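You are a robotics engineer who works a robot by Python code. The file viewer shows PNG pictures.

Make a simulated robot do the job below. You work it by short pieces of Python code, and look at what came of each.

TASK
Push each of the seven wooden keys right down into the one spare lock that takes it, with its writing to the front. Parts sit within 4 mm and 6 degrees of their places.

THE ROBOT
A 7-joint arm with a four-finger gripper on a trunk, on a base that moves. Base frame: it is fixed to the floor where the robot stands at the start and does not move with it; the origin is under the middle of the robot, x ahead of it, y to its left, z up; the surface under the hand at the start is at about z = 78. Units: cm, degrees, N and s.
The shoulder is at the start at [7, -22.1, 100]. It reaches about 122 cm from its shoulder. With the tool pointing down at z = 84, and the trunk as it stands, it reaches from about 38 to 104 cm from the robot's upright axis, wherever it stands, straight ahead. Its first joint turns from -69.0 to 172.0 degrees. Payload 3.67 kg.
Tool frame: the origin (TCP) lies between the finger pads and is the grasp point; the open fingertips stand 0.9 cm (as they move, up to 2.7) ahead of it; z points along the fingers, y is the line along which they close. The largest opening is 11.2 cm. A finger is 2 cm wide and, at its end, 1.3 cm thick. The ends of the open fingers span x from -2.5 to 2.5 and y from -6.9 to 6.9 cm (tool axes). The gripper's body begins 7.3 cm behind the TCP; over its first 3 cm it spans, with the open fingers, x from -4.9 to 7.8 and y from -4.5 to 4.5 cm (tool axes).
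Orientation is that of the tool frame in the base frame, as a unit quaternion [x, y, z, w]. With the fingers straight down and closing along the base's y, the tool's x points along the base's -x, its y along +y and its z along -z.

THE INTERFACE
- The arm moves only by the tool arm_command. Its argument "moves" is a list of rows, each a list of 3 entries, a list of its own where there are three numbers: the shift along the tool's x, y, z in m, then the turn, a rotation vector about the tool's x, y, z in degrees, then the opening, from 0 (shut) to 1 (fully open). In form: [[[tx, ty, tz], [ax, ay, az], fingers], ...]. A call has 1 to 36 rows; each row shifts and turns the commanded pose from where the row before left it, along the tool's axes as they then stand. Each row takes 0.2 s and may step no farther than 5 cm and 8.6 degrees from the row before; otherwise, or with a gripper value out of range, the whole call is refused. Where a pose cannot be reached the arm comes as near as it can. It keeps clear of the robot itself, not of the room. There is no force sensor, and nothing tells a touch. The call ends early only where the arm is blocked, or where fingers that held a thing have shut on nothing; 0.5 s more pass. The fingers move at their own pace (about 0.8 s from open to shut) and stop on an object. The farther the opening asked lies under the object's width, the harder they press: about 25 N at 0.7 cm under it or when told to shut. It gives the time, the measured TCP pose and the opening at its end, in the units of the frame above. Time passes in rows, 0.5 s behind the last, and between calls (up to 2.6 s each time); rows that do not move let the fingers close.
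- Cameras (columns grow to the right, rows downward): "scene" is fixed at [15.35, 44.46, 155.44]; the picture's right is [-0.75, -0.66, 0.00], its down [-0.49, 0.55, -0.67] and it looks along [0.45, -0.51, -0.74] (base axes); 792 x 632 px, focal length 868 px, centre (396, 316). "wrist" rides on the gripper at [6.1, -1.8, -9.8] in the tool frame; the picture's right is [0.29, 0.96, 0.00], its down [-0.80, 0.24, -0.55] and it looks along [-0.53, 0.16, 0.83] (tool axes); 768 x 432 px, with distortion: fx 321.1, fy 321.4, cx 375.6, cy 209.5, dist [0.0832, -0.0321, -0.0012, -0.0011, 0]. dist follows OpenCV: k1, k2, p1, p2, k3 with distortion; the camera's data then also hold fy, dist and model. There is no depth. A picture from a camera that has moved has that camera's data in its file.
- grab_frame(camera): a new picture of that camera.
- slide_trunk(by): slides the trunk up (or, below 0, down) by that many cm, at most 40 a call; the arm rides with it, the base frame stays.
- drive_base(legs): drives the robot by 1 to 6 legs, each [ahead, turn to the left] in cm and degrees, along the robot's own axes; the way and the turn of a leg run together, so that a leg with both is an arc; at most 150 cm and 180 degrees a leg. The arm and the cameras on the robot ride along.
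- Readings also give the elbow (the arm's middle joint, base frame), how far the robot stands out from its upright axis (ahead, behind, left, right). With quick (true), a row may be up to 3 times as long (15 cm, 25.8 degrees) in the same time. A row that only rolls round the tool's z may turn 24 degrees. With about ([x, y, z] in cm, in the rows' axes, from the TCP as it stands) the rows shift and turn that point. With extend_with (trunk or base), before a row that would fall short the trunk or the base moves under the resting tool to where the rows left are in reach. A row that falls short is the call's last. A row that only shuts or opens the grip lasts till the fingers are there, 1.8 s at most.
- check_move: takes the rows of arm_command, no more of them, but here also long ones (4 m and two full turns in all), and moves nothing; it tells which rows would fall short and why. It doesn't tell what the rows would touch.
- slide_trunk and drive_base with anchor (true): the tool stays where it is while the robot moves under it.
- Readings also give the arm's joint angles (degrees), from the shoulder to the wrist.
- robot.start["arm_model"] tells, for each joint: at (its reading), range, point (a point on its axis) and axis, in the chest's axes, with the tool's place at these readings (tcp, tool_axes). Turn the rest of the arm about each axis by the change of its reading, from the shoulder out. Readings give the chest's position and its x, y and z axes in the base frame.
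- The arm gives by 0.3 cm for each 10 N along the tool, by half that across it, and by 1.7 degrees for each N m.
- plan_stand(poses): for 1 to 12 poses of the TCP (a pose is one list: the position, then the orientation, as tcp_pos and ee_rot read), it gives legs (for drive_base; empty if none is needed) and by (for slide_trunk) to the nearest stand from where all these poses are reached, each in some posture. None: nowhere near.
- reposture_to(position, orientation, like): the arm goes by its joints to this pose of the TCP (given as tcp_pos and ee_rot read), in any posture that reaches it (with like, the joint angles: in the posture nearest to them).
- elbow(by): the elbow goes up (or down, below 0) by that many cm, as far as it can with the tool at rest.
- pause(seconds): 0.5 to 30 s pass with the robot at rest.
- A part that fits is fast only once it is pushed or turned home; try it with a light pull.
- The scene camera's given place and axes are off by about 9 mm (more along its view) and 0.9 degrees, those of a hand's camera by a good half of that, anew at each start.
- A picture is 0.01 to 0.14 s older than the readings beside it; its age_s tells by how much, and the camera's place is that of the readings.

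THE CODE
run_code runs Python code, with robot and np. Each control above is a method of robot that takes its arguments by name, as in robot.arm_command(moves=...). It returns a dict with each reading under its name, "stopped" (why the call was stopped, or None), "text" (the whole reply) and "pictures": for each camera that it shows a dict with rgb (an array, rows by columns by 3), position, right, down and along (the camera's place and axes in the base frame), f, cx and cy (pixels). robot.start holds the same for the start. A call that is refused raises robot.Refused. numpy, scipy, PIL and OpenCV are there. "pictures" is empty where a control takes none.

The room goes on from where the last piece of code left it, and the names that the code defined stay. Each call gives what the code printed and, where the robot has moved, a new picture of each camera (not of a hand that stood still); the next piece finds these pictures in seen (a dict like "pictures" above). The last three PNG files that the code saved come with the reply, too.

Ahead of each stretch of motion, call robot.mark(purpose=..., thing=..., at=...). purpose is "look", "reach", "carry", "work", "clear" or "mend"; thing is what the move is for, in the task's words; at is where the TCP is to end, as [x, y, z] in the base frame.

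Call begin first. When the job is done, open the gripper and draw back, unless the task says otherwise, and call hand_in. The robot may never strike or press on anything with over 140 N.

Request:
begin()

```text
The code runs in /workdir/runs/start0.
time: 0.0
tcp_pos: [55.29, -6.2, 109.87]
ee_rot: [0.0, 1.0, 0.001, 0.0]
opening: 11.18
joint angles: [169.6, 13.7, 31.0, 114.6, -18.9, -64.5, 37.8]
elbow: [19.12, -32.53, 149.58]
trunk travel left (down, up): [-44.8, 39.2]
robot x, y, heading: [-0.13, 0.07, -0.1]
stands out: [62.0, 28.0, 30.0, 41.1]
chest position: [0.01, 0.02, 99.89]
chest axes: [[1.0, 0.0, -0.0001], [0.0, 1.0, 0.0003], [0.0001, -0.0003, 1.0]]
at 0 s; pictures: scene, wrist
```

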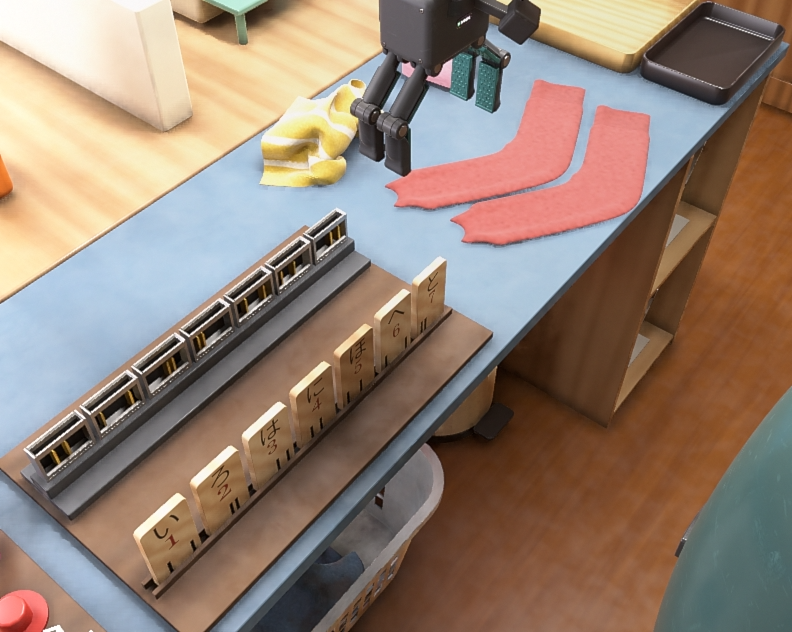

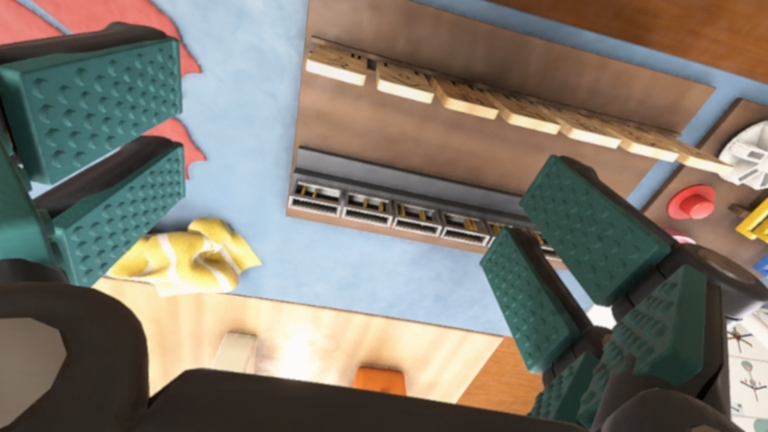

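```python
import numpy as np, cv2
from PIL import Image
print(robot.start.keys())
print(robot.start['text'])
print(robot.start['arm_model'])
for k,v in robot.start['pictures'].items():
    print(k,{a:b for a,b in v.items() if a!='rgb'})
im=robot.start['pictures']['scene']['rgb']
def crop(im,x0,y0,x1,y1,s,name):
    c=cv2.resize(im[y0:y1,x0:x1],None,fx=s,fy=s,interpolation=cv2.INTER_CUBIC)
    Image.fromarray(c).save(name)
crop(im,10,320,220,520,6,'a.png')
crop(im,170,190,380,380,6,'b.png')
crop(im,120,380,320,610,6,'c.png')
```

```text
dict_keys(['stopped', 'text', 'time', 'tcp_pos', 'ee_rot', 'opening', 'joint angles', 'elbow', 'trunk travel left (down, up)', 'robot x, y, heading', 'stands out', 'chest position', 'chest axes', 'pictures', 'arm_model'])
time: 0.0
tcp_pos: [55.29, -6.2, 109.87]
ee_rot: [0.0, 1.0, 0.001, 0.0]
opening: 11.18
joint angles: [169.6, 13.7, 31.0, 114.6, -18.9, -64.5, 37.8]
elbow: [19.12, -32.53, 149.58]
trunk travel left (down, up): [-44.8, 39.2]
robot x, y, heading: [-0.13, 0.07, -0.1]
stands out: [62.0, 28.0, 30.0, 41.1]
chest position: [0.01, 0.02, 99.89]
chest axes: [[1.0, 0.0, -0.0001], [0.0, 1.0, 0.0003], [0.0001, -0.0003, 1.0]]
{'at': [169.6, 13.69, 30.99, 114.64, -18.9, -64.51, 37.77], 'range': [[-66.0, 170.0], [-23.0, 147.0], [-147.0, 147.0], [2.0, 144.0], [-164.0, 164.0], [-115.0, 115.0], [-172.0, 172.0]], 'point': [[6.99, -13.59, 0.01], [6.99, -22.12, 0.02], [9.72, -25.81, 14.92], [19.27, -32.59, 49.58], [32.13, -24.11, 46.1], [55.41, -6.06, 32.05], [55.41, -6.06, 26.55]], 'axis': [[0.0, -1.0, 0.0003], [0.9836, 0.0, -0.1805], [0.1753, -0.2365, 0.9557], [-0.4697, 0.833, 0.2923], [0.7133, 0.5532, -0.4303], [0.6129, -0.7901, 0.0002], [0.0002, -0.0001, -1.0]], 'slides': [False, False, False, False, False, False, False], 'tcp': [55.41, -6.06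, 9.9], 'tool_axes': [[-1.0, -0.0006, -0.0002], [-0.0006, 1.0, -0.0001], [0.0002, -0.0001, -1.0]]}
scene {'position': array([ 15.35,  44.46, 155.44]), 'right': array([-0.7498, -0.6617,  0.    ]), 'down': array([-0.489 ,  0.5541, -0.6737]), 'along': array([ 0.4458, -0.5052, -0.739 ]), 'f': 868.2, 'cx': 396.0, 'cy': 316.0, 'age_s': 0.108}
wrist {'position': array([ 49.45,  -8.03, 119.64]), 'right': array([-2.892e-01,  9.572e-01, -5.000e-04]), 'down': array([0.7959, 0.2408, 0.5555]), 'along': array([ 0.5319,  0.1602, -0.8316]), 'f': 321.1, 'cx': 375.6, 'cy': 209.5, 'fy': 321.4, 'dist': array([ 0.0832, -0.0321, -0.0012, -0.0011,  0.    ]), 'model': 'radial', 'age_s': 0.093}
at 0 s; pictures: a.png, b.png, c.png
```

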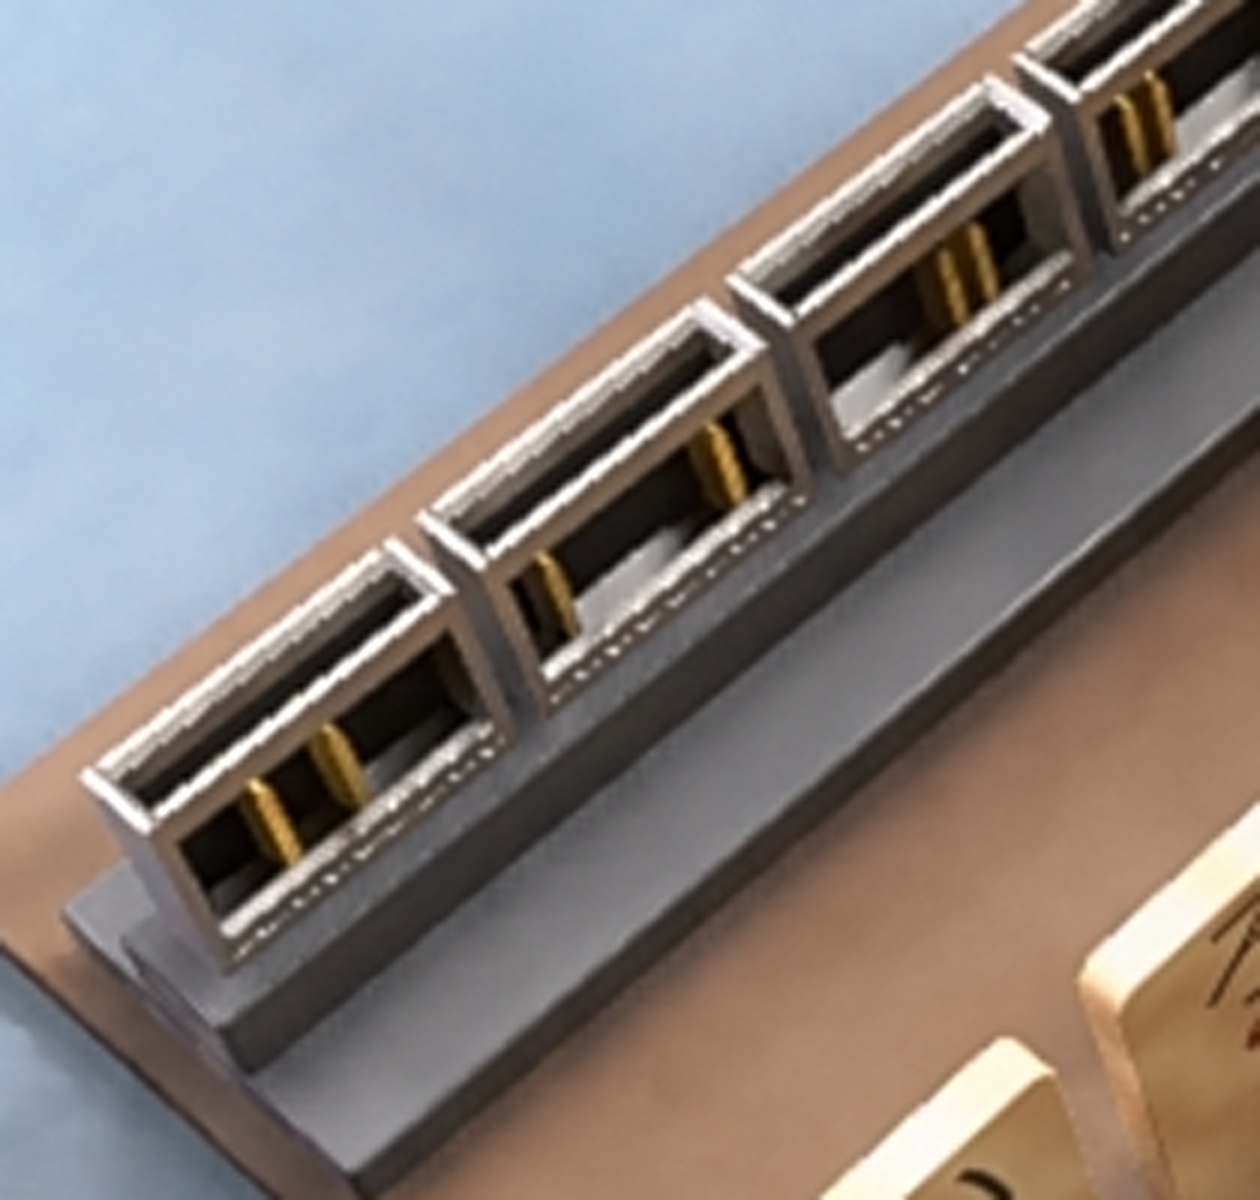

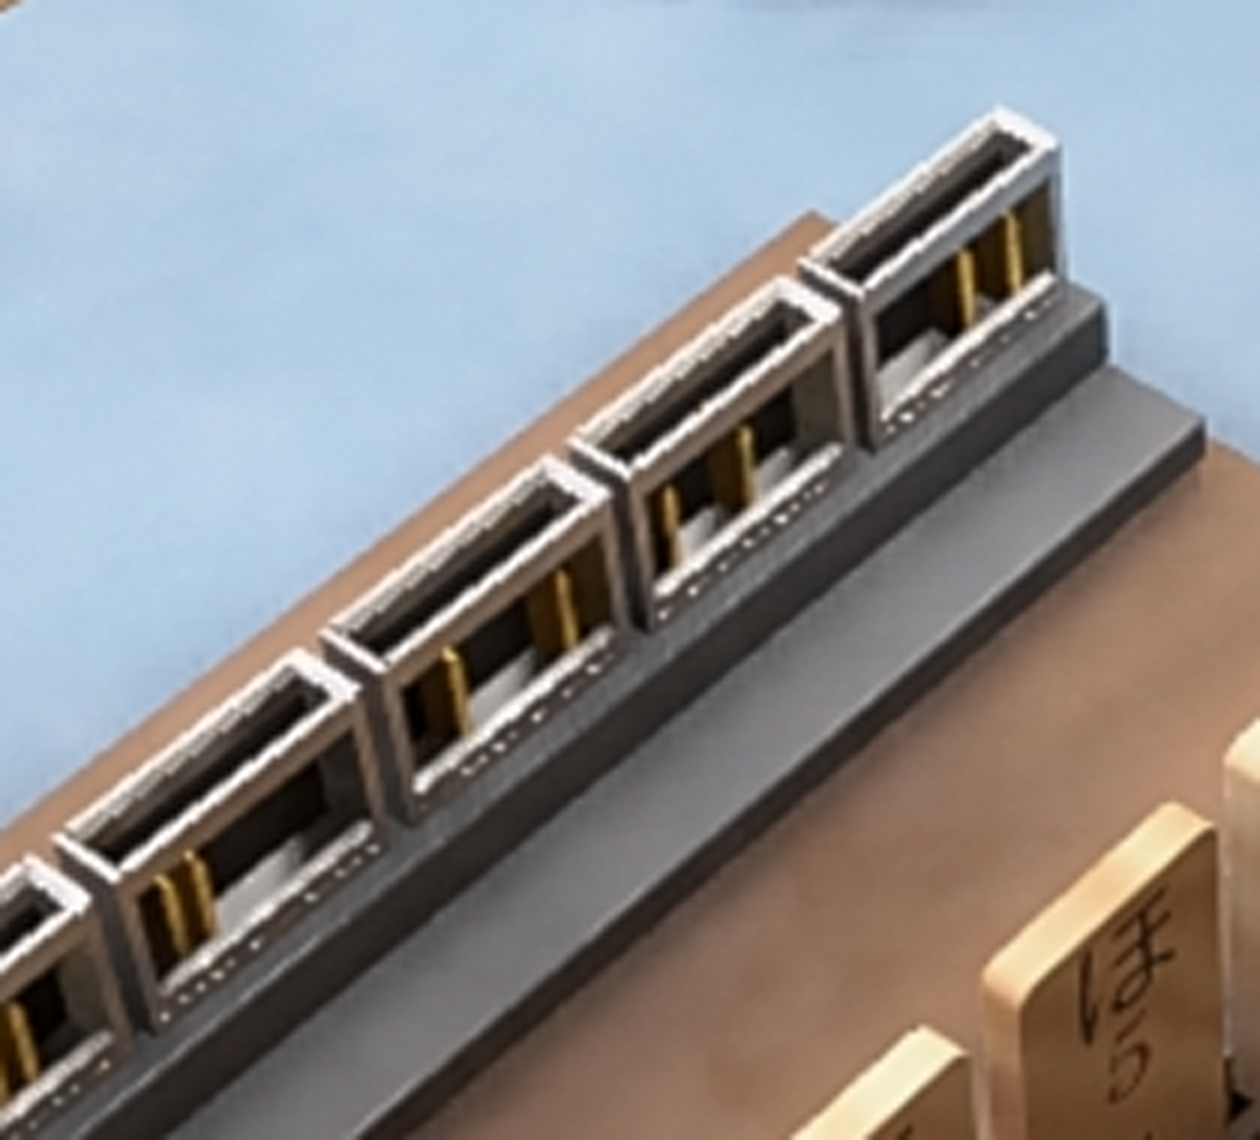

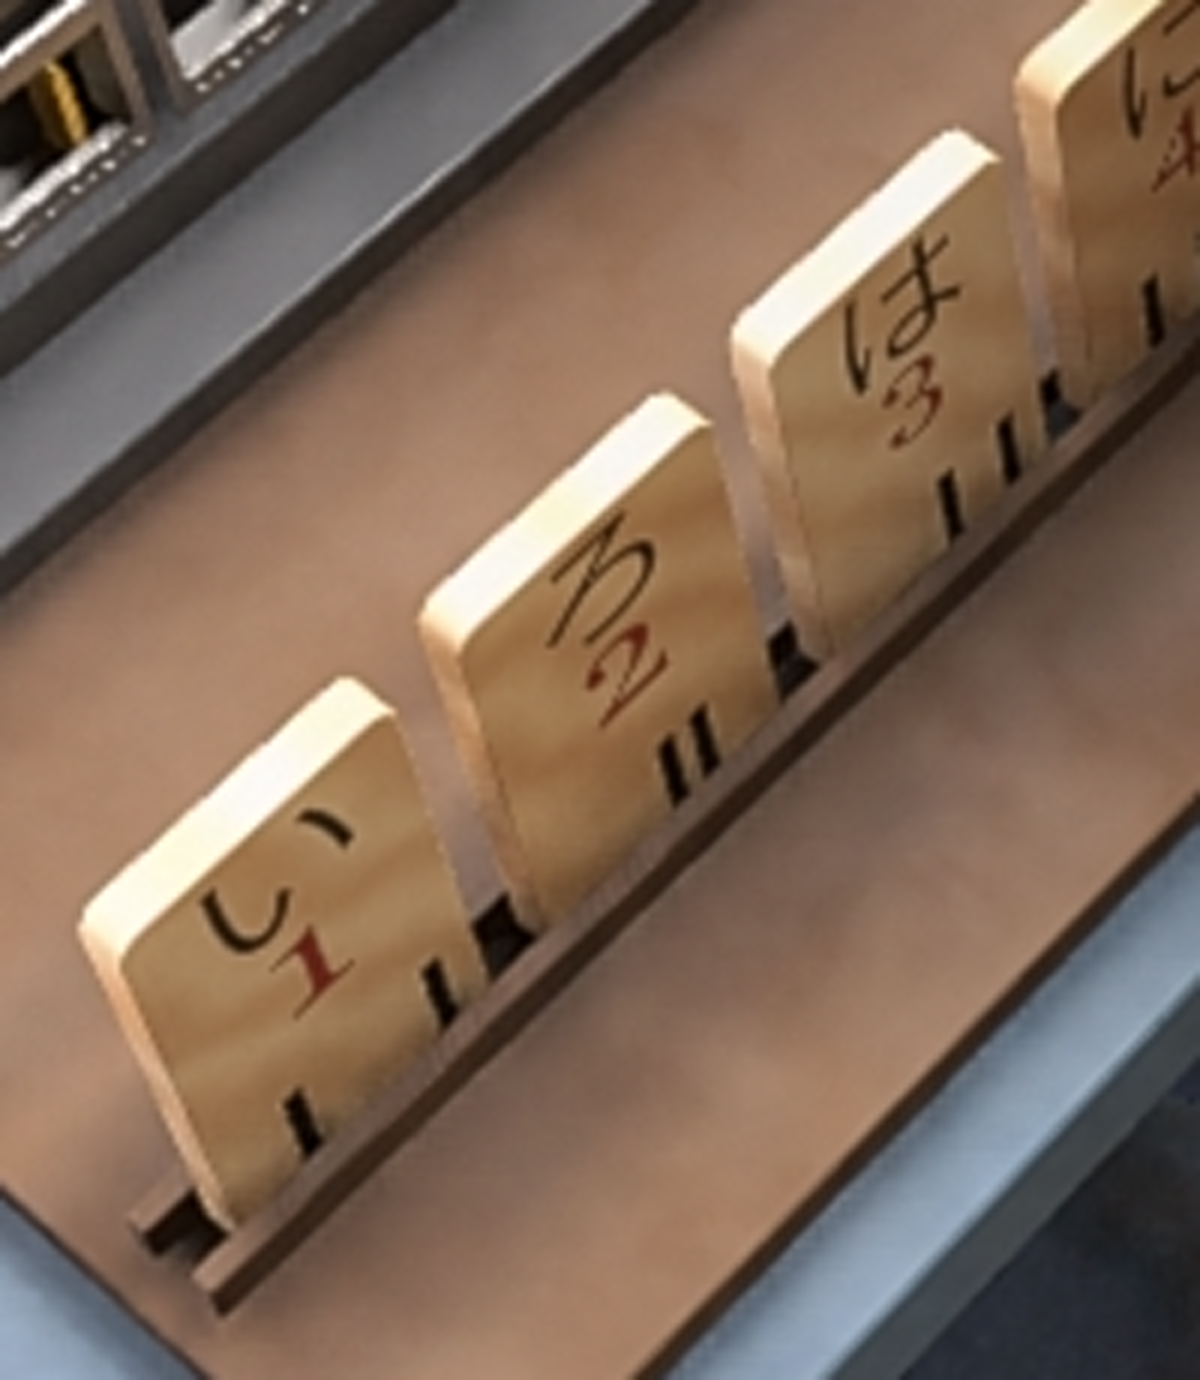

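```python
def grab(cam,n=1):
    ims=[]
    for i in range(n):
        r=robot.grab_frame(camera=cam); p=r['pictures'][cam]; ims.append(p['rgb'].astype(float))
    p=dict(p); p['rgb']=np.clip(np.mean(ims,0)+.5,0,255).astype(np.uint8)
    p['r']={k:v for k,v in r.items() if k!='pictures'}
    if n>1: print('std',np.std(ims,0).mean())
    return p
S0=grab('scene',4); W0=grab('wrist',4)
print(W0['r'])
crop(S0['rgb'],280,245,470,450,6,'a.png')
crop(W0['rgb'],270,130,570,280,5,'b.png')
crop(W0['rgb'],290,10,750,200,3.5,'c.png')
```

```text
std 0.6014033774981897
std 7.918026367252011
{'stopped': None, 'text': 'taken', 'taken': ''}
at 0 s; pictures: a.png, b.png, c.png
```

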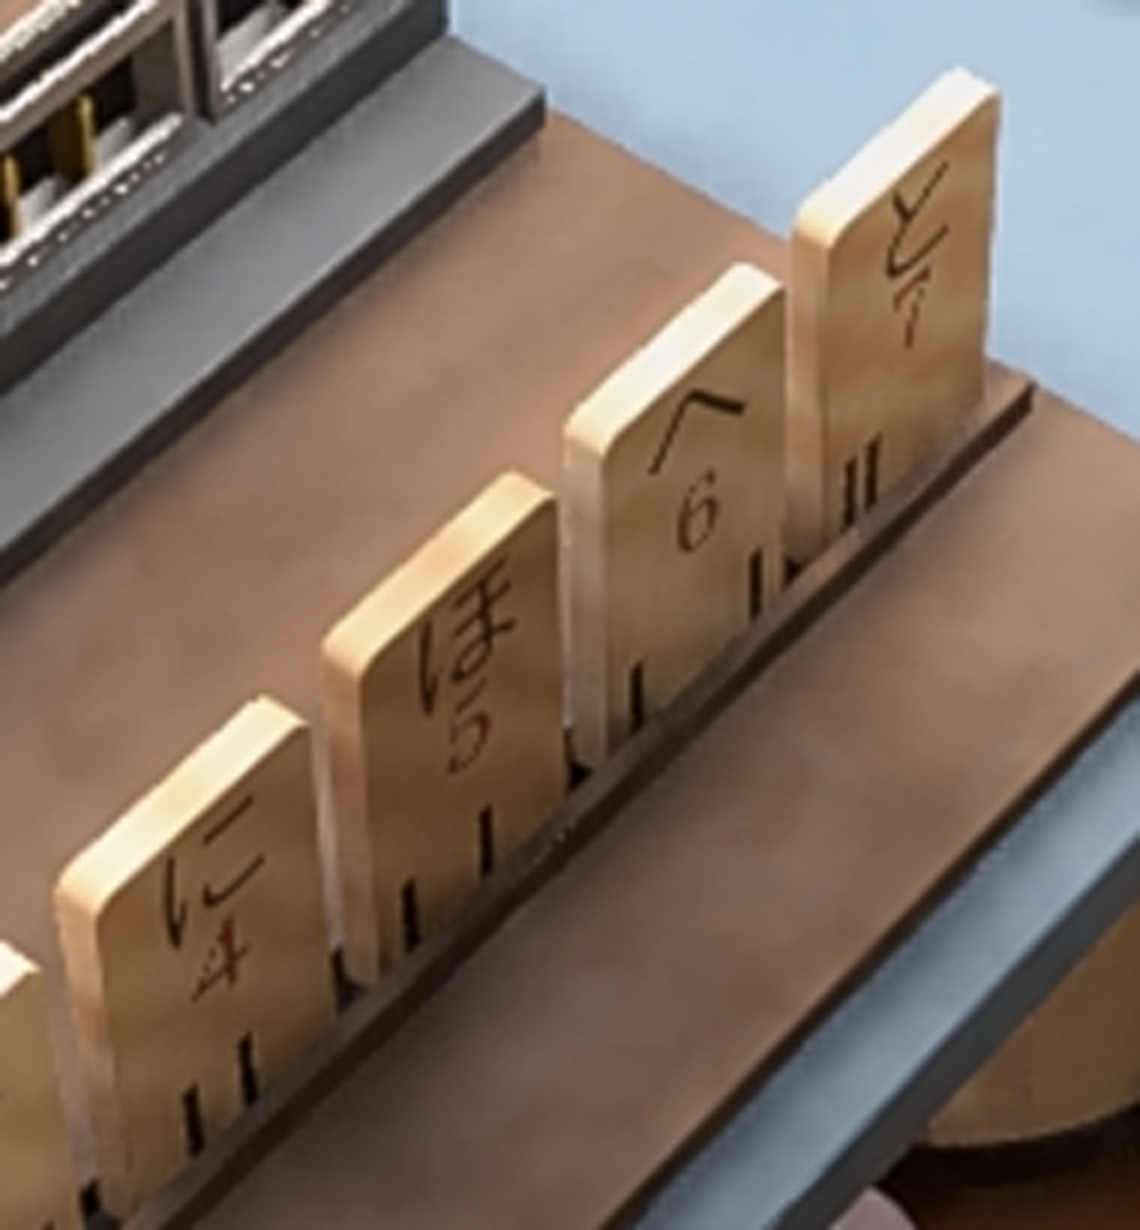

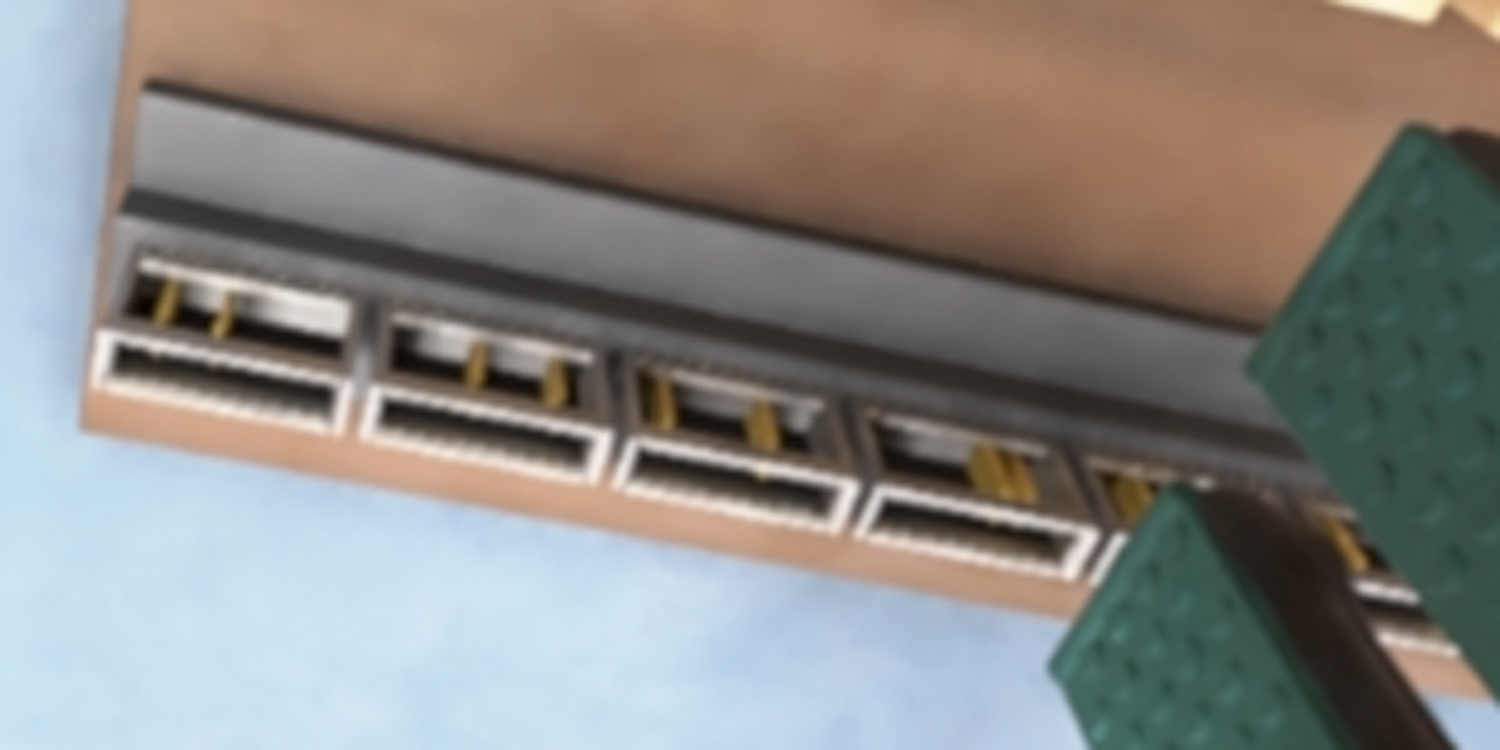

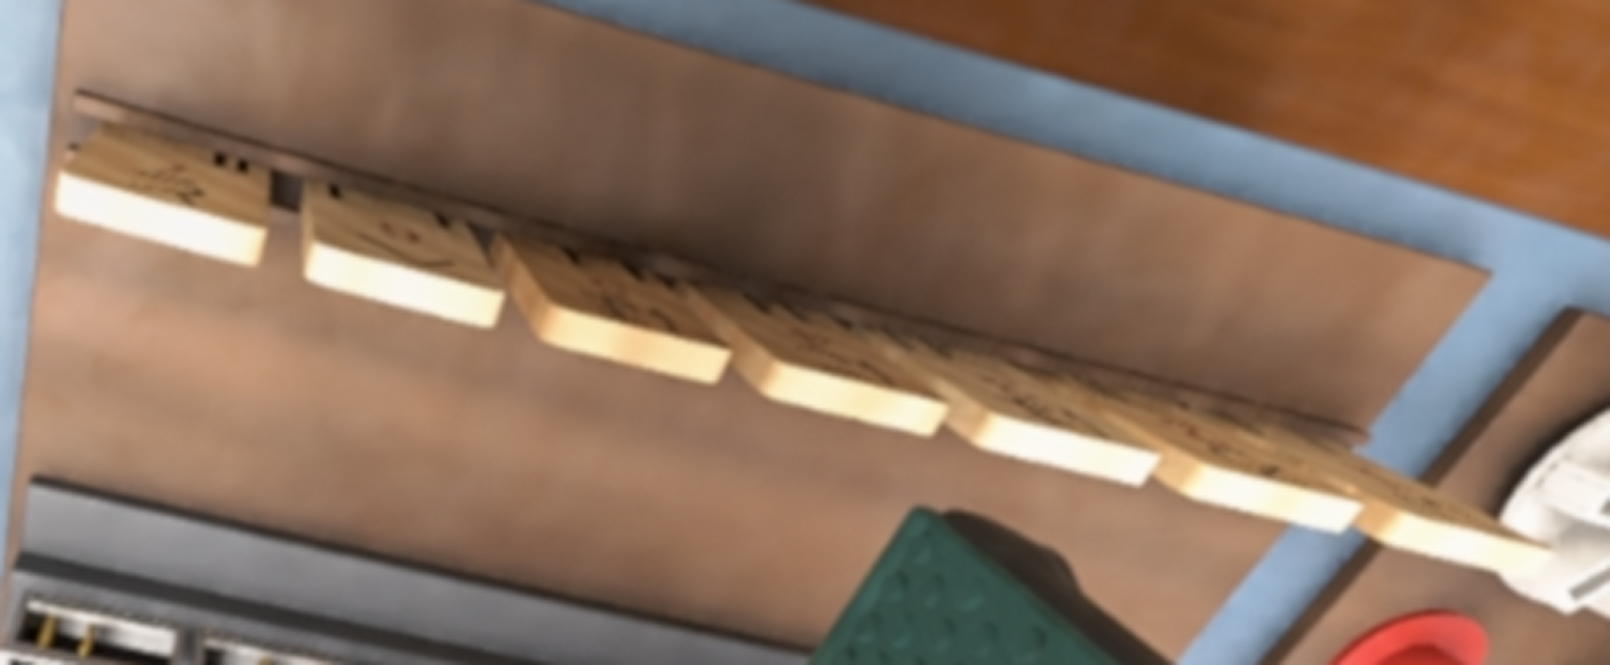

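```python
from scipy.spatial.transform import Rotation as Rot
from scipy.optimize import least_squares
np.set_printoptions(precision=3,suppress=True,linewidth=160)
def camof(p):
    R=np.array([p['right'],p['down'],p['along']]).T
    u,_,vt=np.linalg.svd(R); R=u@vt
    return dict(R=R,t=np.array(p['position'],float),fx=p['f'],fy=p.get('fy',p['f']),cx=p['cx'],cy=p['cy'],dist=np.array(p.get('dist',np.zeros(5)),float))
def proj(c,P):
    P=np.atleast_2d(P); q=(P-c['t'])@c['R']; x=q[:,0]/q[:,2]; y=q[:,1]/q[:,2]
    k1,k2,p1,p2,k3=c['dist']; r2=x*x+y*y; g=1+k1*r2+k2*r2*r2
    xd=x*g+2*p1*x*y+p2*(r2+2*x*x); yd=y*g+p1*(r2+2*y*y)+2*p2*x*y
    return np.c_[c['fx']*xd+c['cx'],c['fy']*yd+c['cy']]
def ray(c,uv):
    uv=np.atleast_2d(np.array(uv,float)); K=np.array([[c['fx'],0,c['cx']],[0,c['fy'],c['cy']],[0,0,1]])
    n=cv2.undistortPointsIter(uv[:,None,:],K,c['dist'],None,None,(3,50,1e-9))[:,0]
    d=np.c_[n,np.ones(len(n))]@c['R'].T
    return d/np.linalg.norm(d,axis=1)[:,None]
def onz(c,uv,z):
    d=ray(c,uv); return c['t']+d*((z-c['t'][2])/d[:,2])[:,None]
def tri(obs):
    A=np.zeros((3,3)); b=np.zeros(3); L=[]
    for c,uv in obs:
        d=ray(c,uv)[0]; M=np.eye(3)-np.outer(d,d); A+=M; b+=M@c['t']; L.append((M,c['t']))
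    P=np.linalg.solve(A,b); return P,[round(float(np.linalg.norm(M@(P-t))),2) for M,t in L]
def un(pts,x0,y0,s): return (np.array(pts,float)+.5)/s-.5+[x0,y0]
cs0=camof(S0); cw0=camof(W0)
# order BL, FL, FR, BR
LS={0:un([(82,775),(147,835),(455,595),(390,538)],10,320,6),1:un([(418,517),(485,573),(768,348),(703,297)],10,320,6),2:un([(728,283),(790,331),(1053,120),(992,73)],10,320,6),
3:un([(55,840),(118,884),(362,692),(300,647)],170,190,6),4:un([(320,635),(385,675),(612,497),(550,453)],170,190,6),5:un([(570,442),(632,482),(845,315),(783,275)],170,190,6),6:un([(800,262),(862,300),(1060,143),(1000,103)],170,190,6)}
LW={6:un([(340,435),(352,382),(102,328),(93,387)],270,130,5),5:un([(598,486),(612,433),(372,385),(360,438)],270,130,5),4:un([(838,535),(860,483),(630,438),(612,487)],270,130,5),3:un([(1075,582),(1100,532),(878,487),(855,537)],270,130,5)}
for k in LW:
    for j in range(4): print(k,j,*tri([(cs0,LS[k][j]),(cw0,LW[k][j])]))
print('board BR',*tri([(cs0,un([(812,208)],170,190,6)),(cw0,un([(80,430)],270,130,5))]))
print('board FL',*tri([(cs0,[(193,644)]),(cw0,un([(1492,272)],290,10,3.5))]))
print('key7 top back right',*tri([(cs0,un([(960,66)],280,245,6)),(cw0,un([(57,213)],290,10,3.5))]))
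print('key4 top back right',*tri([(cs0,un([(262,697)],280,245,6)),(cw0,un([(765,395)],290,10,3.5))]))
print('rail FR top',*tri([(cs0,un([(1031,385)],280,245,6)),(cw0,un([(77,93)],290,10,3.5))]))
print('rail FL top',*tri([(cs0,un([(215,1298)],120,380,6)),(cw0,un([(1372,437)],290,10,3.5))]))
```

```text
6 0 [74.095 -5.791 85.673] [0.37, 0.37]
6 1 [72.42  -5.861 85.644] [0.36, 0.36]
6 2 [ 72.994 -12.15   85.243] [0.43, 0.43]
6 3 [ 74.7   -12.113  85.372] [0.4, 0.4]
5 0 [73.371  0.999 86.143] [0.35, 0.35]
5 1 [71.779  0.866 86.005] [0.37, 0.37]
5 2 [72.381 -5.352 85.618] [0.37, 0.37]
5 3 [74.028 -5.274 85.708] [0.38, 0.38]
4 0 [72.968  7.565 86.268] [0.34, 0.34]
4 1 [71.247  7.452 86.287] [0.38, 0.38]
4 2 [71.81   1.367 85.966] [0.36, 0.36]
4 3 [73.439  1.406 86.044] [0.41, 0.41]
3 0 [72.438 14.089 86.522] [0.35, 0.35]
3 1 [70.805 13.981 86.457] [0.39, 0.39]
3 2 [71.278  7.98  86.227] [0.39, 0.39]
3 3 [72.935  8.028 86.291] [0.38, 0.38]
board BR [ 82.263 -13.249  77.317] [0.37, 0.37]
board FL [48.217 33.381 79.   ] [0.7, 0.7]
key7 top back right [ 57.684 -11.984  88.065] [0.75, 0.75]
key4 top back right [56.561  7.825 88.325] [0.66, 0.66]
rail FR top [ 56.183 -13.007  79.642] [0.82, 0.82]
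rail FL top [53.804 33.017 80.027] [0.61, 0.61]
at 0 s; pictures: none, as the robot has not moved
```

```python
crop(S0['rgb'],0,400,130,540,9,'a.png')
crop(S0['rgb'],270,195,400,300,10,'b.png')
crop(W0['rgb'],0,0,768,432,2,'c.png')
```

```text
at 0 s; pictures: a.png, b.png, c.png
```

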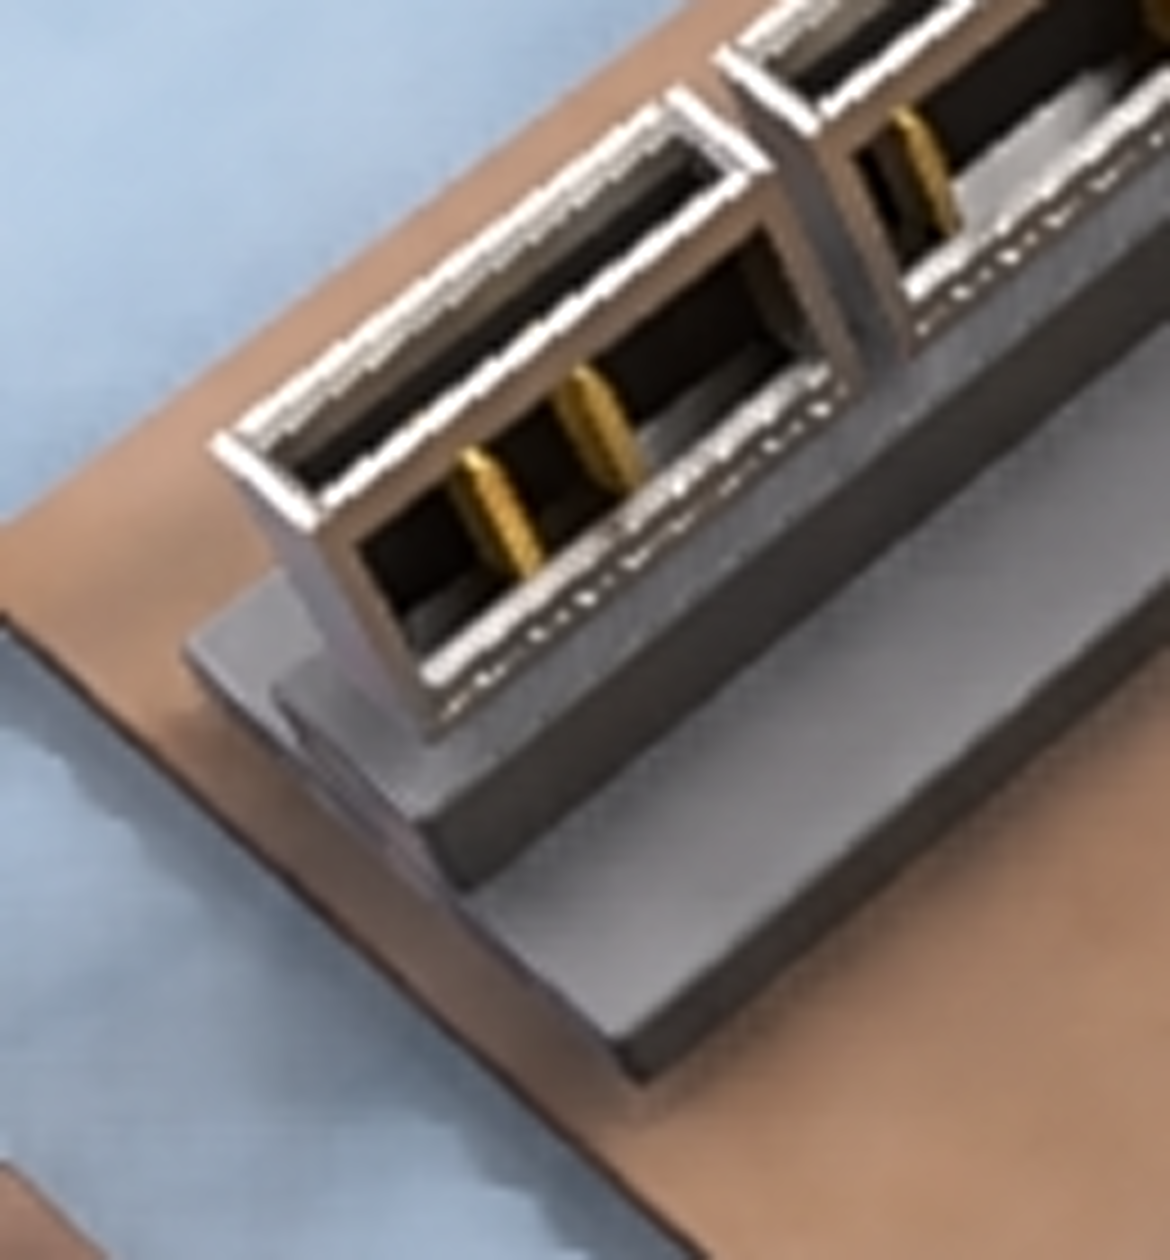

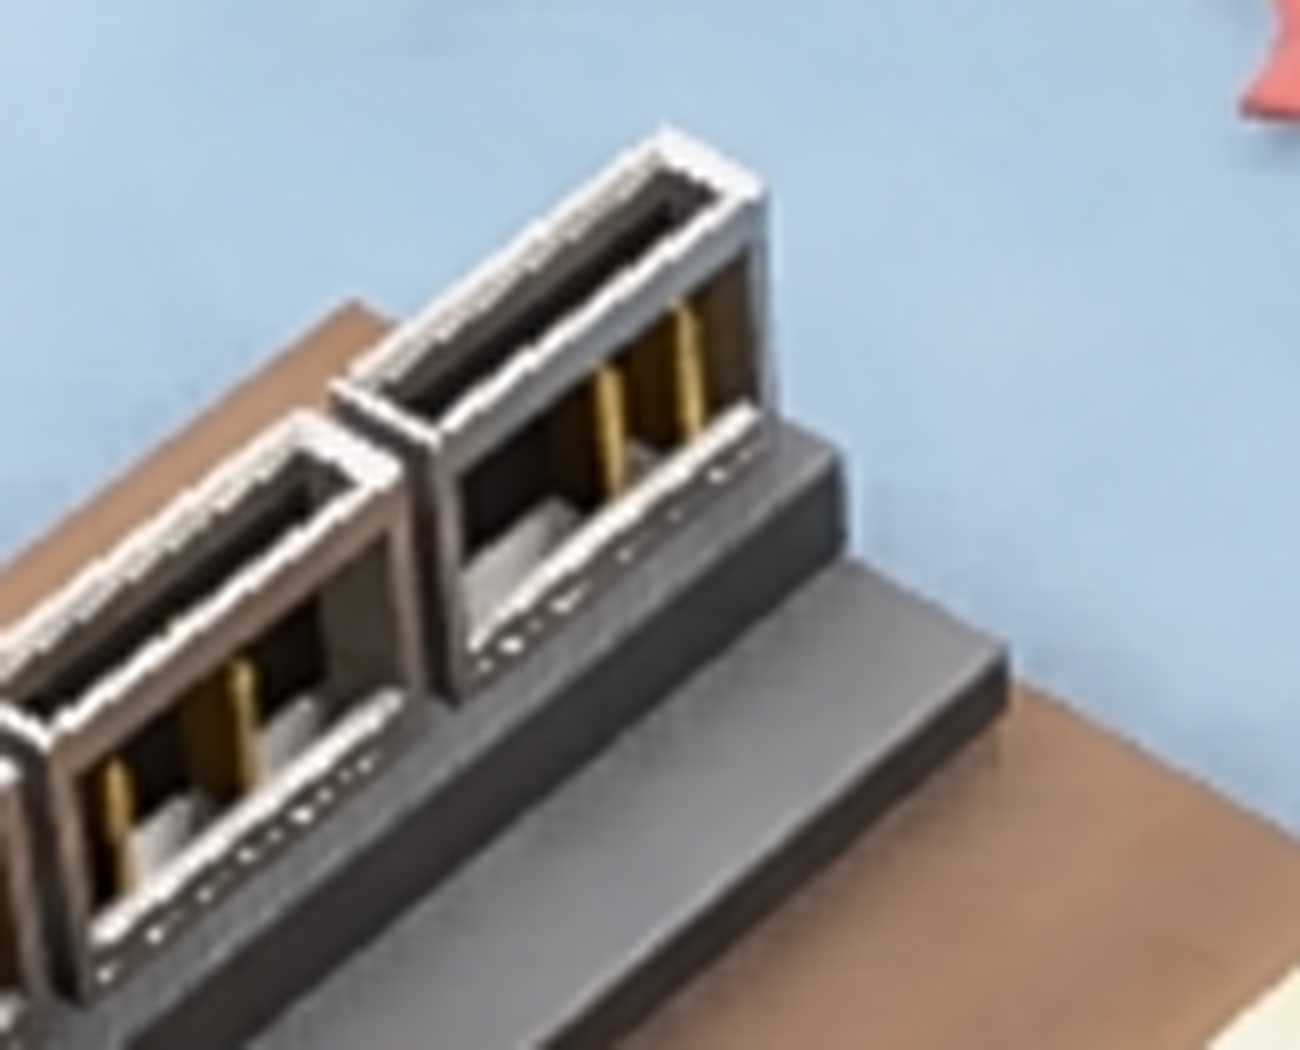

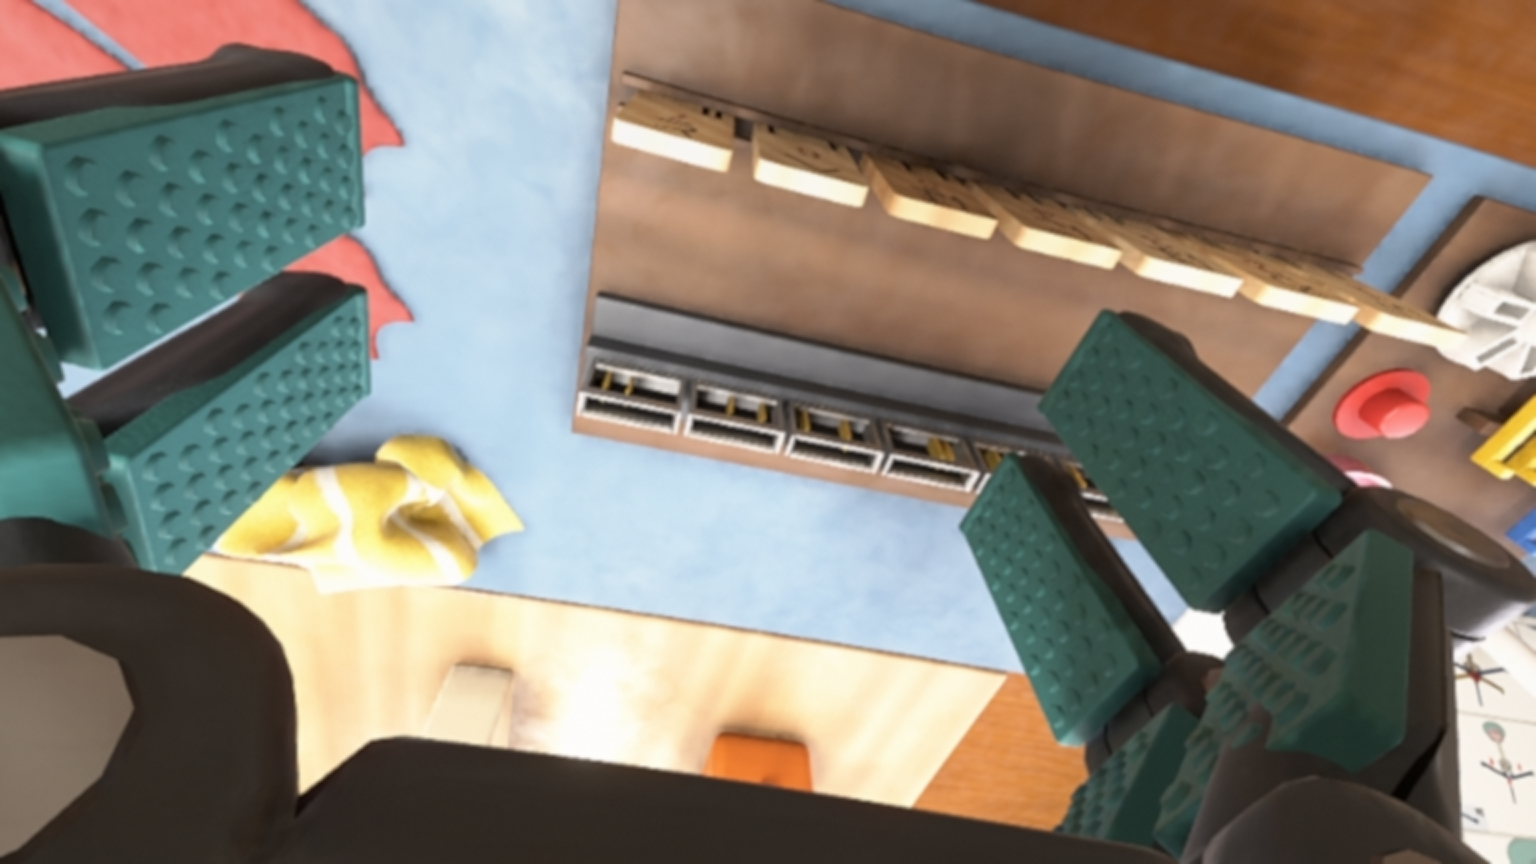

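```python
PRI={}
def par(n,v,s): PRI[n]=(v,s)
for i in range(3):
    par(f'st{i}',0,0.7 if i<2 else 1.2); par(f'sr{i}',0,0.7); par(f'wt{i}',0,0.35); par(f'wr{i}',0,0.45)
# board
for n,v,s in [('bx',65,5),('by',11,5),('ba',3,5),('bz',78.6,1),('bw',23.5,3),('bd',15,3),
 ('lx',71.8,5),('ly',11,5),('la',4.8,5),('lz',86,3),('lp',6.5,1),('lw',3.05,.5),('ld',.83,.3),
 ('pz',79.5,3),('pf',-5,3),('pb',3,3),('pw',23,2),('qz',81.5,3),('qf',-2,2),('qb',2,2),
 ('kx',56,5),('ky',11,5),('ka',3,5),('kz',88.2,3),('kw',2.7,.5),('kd',.45,.2),('rz',79.7,2),('rf',-1,1),('rw',23,2),
 ('fx1',2.5,.1),('fx0',.5,.1),('fy',5.6,.1),('fz',.9,.15)]: par(n,v,s)
for k in range(7):
    par(f'ku{k}',(3-k)*6.5,.4); par(f'kv{k}',0,.05); par(f'lu{k}',0,.02); par(f'lv{k}',0,.02)
def fr(p,f,v,u,z):
    a=np.radians(p[f+'a']); c,s=np.cos(a),np.sin(a)
    return np.array([p[f+'x']+c*v-s*u,p[f+'y']+s*v+c*u,z])
def lockpt(p,k,v,u,z): return fr(p,'l',v+p[f'lv{k}'],u+(3-k)*p['lp']+p[f'lu{k}'],z)
def keypt(p,k,v,u,z): return fr(p,'k',v+p[f'kv{k}'],u+p[f'ku{k}'],z)
VIEW={}
def addview(n,pic,kind,r=None): VIEW[n]=dict(c=camof(pic),kind=kind,rgb=pic['rgb'],r=r)
addview('S0',S0,'s',robot.start); addview('W0',W0,'w',robot.start)
def cam(p,n):
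    V=VIEW[n]; c=dict(V['c']); k=V['kind']
    c['t']=c['t']+c['R']@np.array([p[f'{k}t{i}'] for i in range(3)])
    c['R']=c['R']@cv2.Rodrigues(np.radians([p[f'{k}r{i}'] for i in range(3)]))[0]
    if n+'t0' in p:
        c['t']=c['t']+np.array([p[f'{n}t{i}'] for i in range(3)]); c['R']=c['R']@cv2.Rodrigues(np.radians([p[f'{n}r{i}'] for i in range(3)]))[0]
    return c
def toolpt(n,q):
    r=VIEW[n]['r']; return np.array(r['tcp_pos'])+Rot.from_quat(r['ee_rot']).apply(q)
OBS=[]
def ob(n,fn,uv,s=.7): OBS.append((n,fn,np.array(uv,float).reshape(2),s))
SG=[(1,1),(-1,1),(-1,-1),(1,-1)]
def LC(k,j): return lambda p: lockpt(p,k,SG[j][0]*p['ld'],SG[j][1]*p['lw'],p['lz'])
def KC(k,j): return lambda p: keypt(p,k,SG[j][0]*p['kd'],SG[j][1]*(p['kw']-.12),p['kz']-.12)
def BC(j): return lambda p: fr(p,'b',SG[j][0]*p['bd'],SG[j][1]*p['bw'],p['bz'])
def PC(v,su,z): return lambda p: fr(p,'l',p[v],su*p['pw'],p[z])
def RC(su): return lambda p: fr(p,'k',p['rf'],su*p['rw'],p['rz'])
for k in LS:
    for j in range(4): ob('S0',LC(k,j),LS[k][j])
for k in LW:
    for j in range(4): ob('W0',LC(k,j),LW[k][j])
ob('S0',BC(3),un([(352,297)],270,195,10)); ob('W0',BC(3),un([(80,430)],270,130,5)); ob('W0',BC(1),un([(1492,272)],290,10,3.5)); ob('S0',BC(2),(492.5,332.5),1)
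for fn,uv in [(PC('pf',1,'pz'),(620,1043)),(PC('pb',1,'pz'),(183,645)),(PC('qf',1,'qz'),(422,825)),(PC('qb',1,'qz'),(270,692)),(PC('qf',1,'pz'),(460,897))]: ob('S0',fn,un([uv],0,400,9))
for fn,uv in [(PC('pf',-1,'pz'),(1007,650)),(PC('qf',-1,'qz'),(840,452)),(PC('qf',-1,'pz'),(848,553))]: ob('S0',fn,un([uv],270,195,10))
for fn,uv in [(PC('pf',-1,'pz'),(143,90)),(PC('qf',-1,'qz'),(120,212)),(PC('qf',-1,'pz'),(130,187))]: ob('W0',fn,un([uv],270,130,5))
ob('S0',RC(-1),un([(1031,385)],280,245,6)); ob('W0',RC(-1),un([(77,93)],290,10,3.5)); ob('S0',RC(1),un([(215,1298)],120,380,6)); ob('W0',RC(1),un([(1372,437)],290,10,3.5),1)
# key top corners BL, FL, FR, BR
KS={0:un([(82,918),(120,958),(393,710),(350,677)],120,380,6),1:un([(420,612),(460,648),(710,422),(668,393)],120,380,6),2:un([(732,332),(772,365),(998,158),(955,128)],120,380,6),
3:un([(58,885),(100,912),(305,722),(265,697)],280,245,6),4:un([(324,645),(362,675),(553,497),(515,472)],280,245,6),5:un([(566,425),(605,455),(782,284),(745,262)],280,245,6),6:un([(795,218),(830,245),(997,90),(962,66)],280,245,6)}
for k in KS:
    for j in range(4): ob('S0',KC(k,j),KS[k][j],1.2)
KW={6:[(257,265),(266,230),(62,174),(57,212)],5:[(492,326),(503,293),(310,243),(306,278)],4:[(717,382),(731,350),(550,308),(540,340)],3:[(932,434),(948,404),(775,365),(760,393)],2:[(1140,484),(1159,454),(985,416),(970,443)],1:[(1340,531),(1361,504),(1195,466),(1178,490)]}
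for k in KW:
    for j in range(4): ob('W0',KC(k,j),un([KW[k][j]],290,10,3.5),1.2)
def FT(n,sx,xi,sy): return lambda p: toolpt(n,[sx*p[xi],sy*p['fy'],p['fz']])
for a,uv in [((1,'fx1',-1),(357,80)),((1,'fx0',-1),(363,228)),((-1,'fx0',-1),(366,290)),((-1,'fx1',-1),(370,392)),((1,'fx1',1),(1105,310)),((1,'fx0',1),(1038,405)),((-1,'fx0',1),(1010,453)),((-1,'fx1',1),(960,526))]:
    ob('W0',FT('W0',*a),un([uv],0,0,2),2)
LOBS=[]
def resid(p):
    cs={n:cam(p,n) for n in set([o[0] for o in OBS]+[o[0] for o in LOBS])}
    r=[(proj(cs[n],fn(p))[0]-uv)/s for n,fn,uv,s in OBS]
    for n,fa,fb,d,s,*_ in LOBS:   # d: unit rays in the camera frame
        c=cs[n]; A=(fa(p)-c['t'])@c['R']; B=(fb(p)-c['t'])@c['R']; N=np.cross(A,B); N/=np.hypot(N[0],N[1])
        r.append((d@N)*c['fx']/s)
    return r
P={n:v[0] for n,v in PRI.items()}
def solve(show=True):
    global P,SD
    names=list(PRI); x0=np.array([P.get(n,PRI[n][0]) for n in names],float); m=np.array([PRI[n][0] for n in names]); s=np.array([PRI[n][1] for n in names])
    f=lambda x: np.concatenate(resid(dict(zip(names,x)))+[(x-m)/s])
    o=least_squares(f,x0,loss='soft_l1',f_scale=2,max_nfev=25)
    P=dict(zip(names,o.x)); SD=dict(zip(names,np.sqrt(np.diag(np.linalg.inv(o.jac.T@o.jac)))))
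    print('rms',np.sqrt(np.mean(o.fun**2)))
    if show: print('; '.join(f'{n} {P[n]:.2f}±{SD[n]:.2f}' for n in names if n[0] not in 'W'))
solve()
for (n,fn,uv,s),r in zip(OBS,resid(P)):
    if np.abs(r).max()>1.5: print(n,uv,r*s)
```

```text
rms 0.42610196261863104
st0 0.37±0.40; sr0 -0.37±0.24; wt0 0.44±0.06; wr0 0.20±0.33; st1 0.02±0.42; sr1 0.07±0.26; wt1 0.36±0.11; wr1 0.35±0.22; st2 -1.01±0.67; sr2 0.10±0.24; wt2 1.20±0.22; wr2 0.51±0.18; bx 64.52±0.29; by 11.00±0.23; ba 2.56±0.32; bz 78.47±0.49; bw 23.75±0.33; bd 15.14±0.17; lx 71.57±0.26; ly 11.32±0.19; la 2.39±0.24; lz 86.35±0.36; lp 6.47±0.06; lw 2.98±0.03; ld 0.84±0.02; pz 80.00±0.42; pf -3.98±0.10; pb 3.98±0.15; pw 22.99±0.20; qz 81.61±0.41; qf -1.21±0.09; qb 1.48±0.14; kx 55.98±0.17; ky 10.68±0.19; ka 2.47±0.23; kz 88.18±0.33; kw 2.69±0.03; kd 0.43±0.02; rz 79.51±0.41; rf -1.05±0.07; rw 22.99±0.20; fx1 2.49±0.05; fx0 0.52±0.04; fy 5.68±0.10; fz 0.85±0.15; ku0 19.33±0.18; kv0 0.01±0.04; lu0 0.00±0.02; lv0 0.00±0.02; ku1 12.81±0.13; kv1 0.00±0.04; lu1 -0.01±0.02; lv1 -0.00±0.02; ku2 6.35±0.09; kv2 0.01±0.04; lu2 0.00±0.02; lv2 -0.00±0.02; ku3 -0.09±0.07; kv3 -0.00±0.04; lu3 -0.00±0.02; lv3 -0.00±0.02; ku4 -6.54±0.09; kv4 -0.01±0.04; lu4 -0.00±0.02; lv4 -0.00±0.02; ku5 -13.03±0.13; kv5 -0.01±0.04; lu5 0.00±0.02; lv5 -0.00±0.02; ku6 -19.45±0.18; kv6 -0.00±0.04; lu6 0.00±0.02; lv6 0.01±0.02
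at 0 s; pictures: none, as the robot has not moved
```

```python
def rectify(n,f,v,u0,u1,z0,z1,s=30):
    c=cam(P,n); U,Z=np.meshgrid(np.arange(u0,u1,-1/s),np.arange(z1,z0,-1/s))
    o=fr(P,f,v,0,0); eu=fr(P,f,v,1,0)-o
    Q=o+U.reshape(-1,1)*eu+Z.reshape(-1,1)*np.array([0,0,1.])
    uv=proj(c,Q).astype(np.float32).reshape(U.shape+(2,))
    return cv2.remap(VIEW[n]['rgb'],uv[...,0],uv[...,1],cv2.INTER_CUBIC)
a=rectify('S0','k',-P['kd'],23.5,-23.5,78.5,89.5,36); b=rectify('S0','l',-0.55,23.5,-23.5,81,87.5,36)
Image.fromarray(np.vstack([a,b])).save('a.png')
def Rtool(yaw,side=-1):
    # fingers down, tool x along side*u
    a=np.radians(yaw); x=side*np.array([-np.sin(a),np.cos(a),0]); z=np.array([0,0,-1.]); return Rot.from_matrix(np.c_[x,np.cross(z,x),z])
CMD=dict(p=np.array(robot.start['tcp_pos']),R=Rot.from_quat(robot.start['ee_rot']),g=1.0)
def torows(poses,p=None,R=None):
    p=CMD['p'] if p is None else p; R=CMD['R'] if R is None else R; rows=[]
    for q,Q,g in poses:
        rows.append([[float(x) for x in R.inv().apply(np.array(q)-p)/100],[float(x) for x in (R.inv()*Q).as_rotvec(degrees=True)],float(g)]); p=np.array(q,float); R=Q
    return rows
for side in (-1,1):
    R=Rtool(2.45,side)
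    ps=[keypt(P,6,0,0,96),keypt(P,6,0,0,87),lockpt(P,6,0,0,97),lockpt(P,0,0,0,103),lockpt(P,0,0,0,90),keypt(P,0,0,0,87)]
    print(side,robot.check_move(moves=torows([(q,R,.4) for q in ps]))['text'])
```

```text
-1 every row is in reach
1 every row is in reach
at 0 s; pictures: scene, wrist, a.png
```

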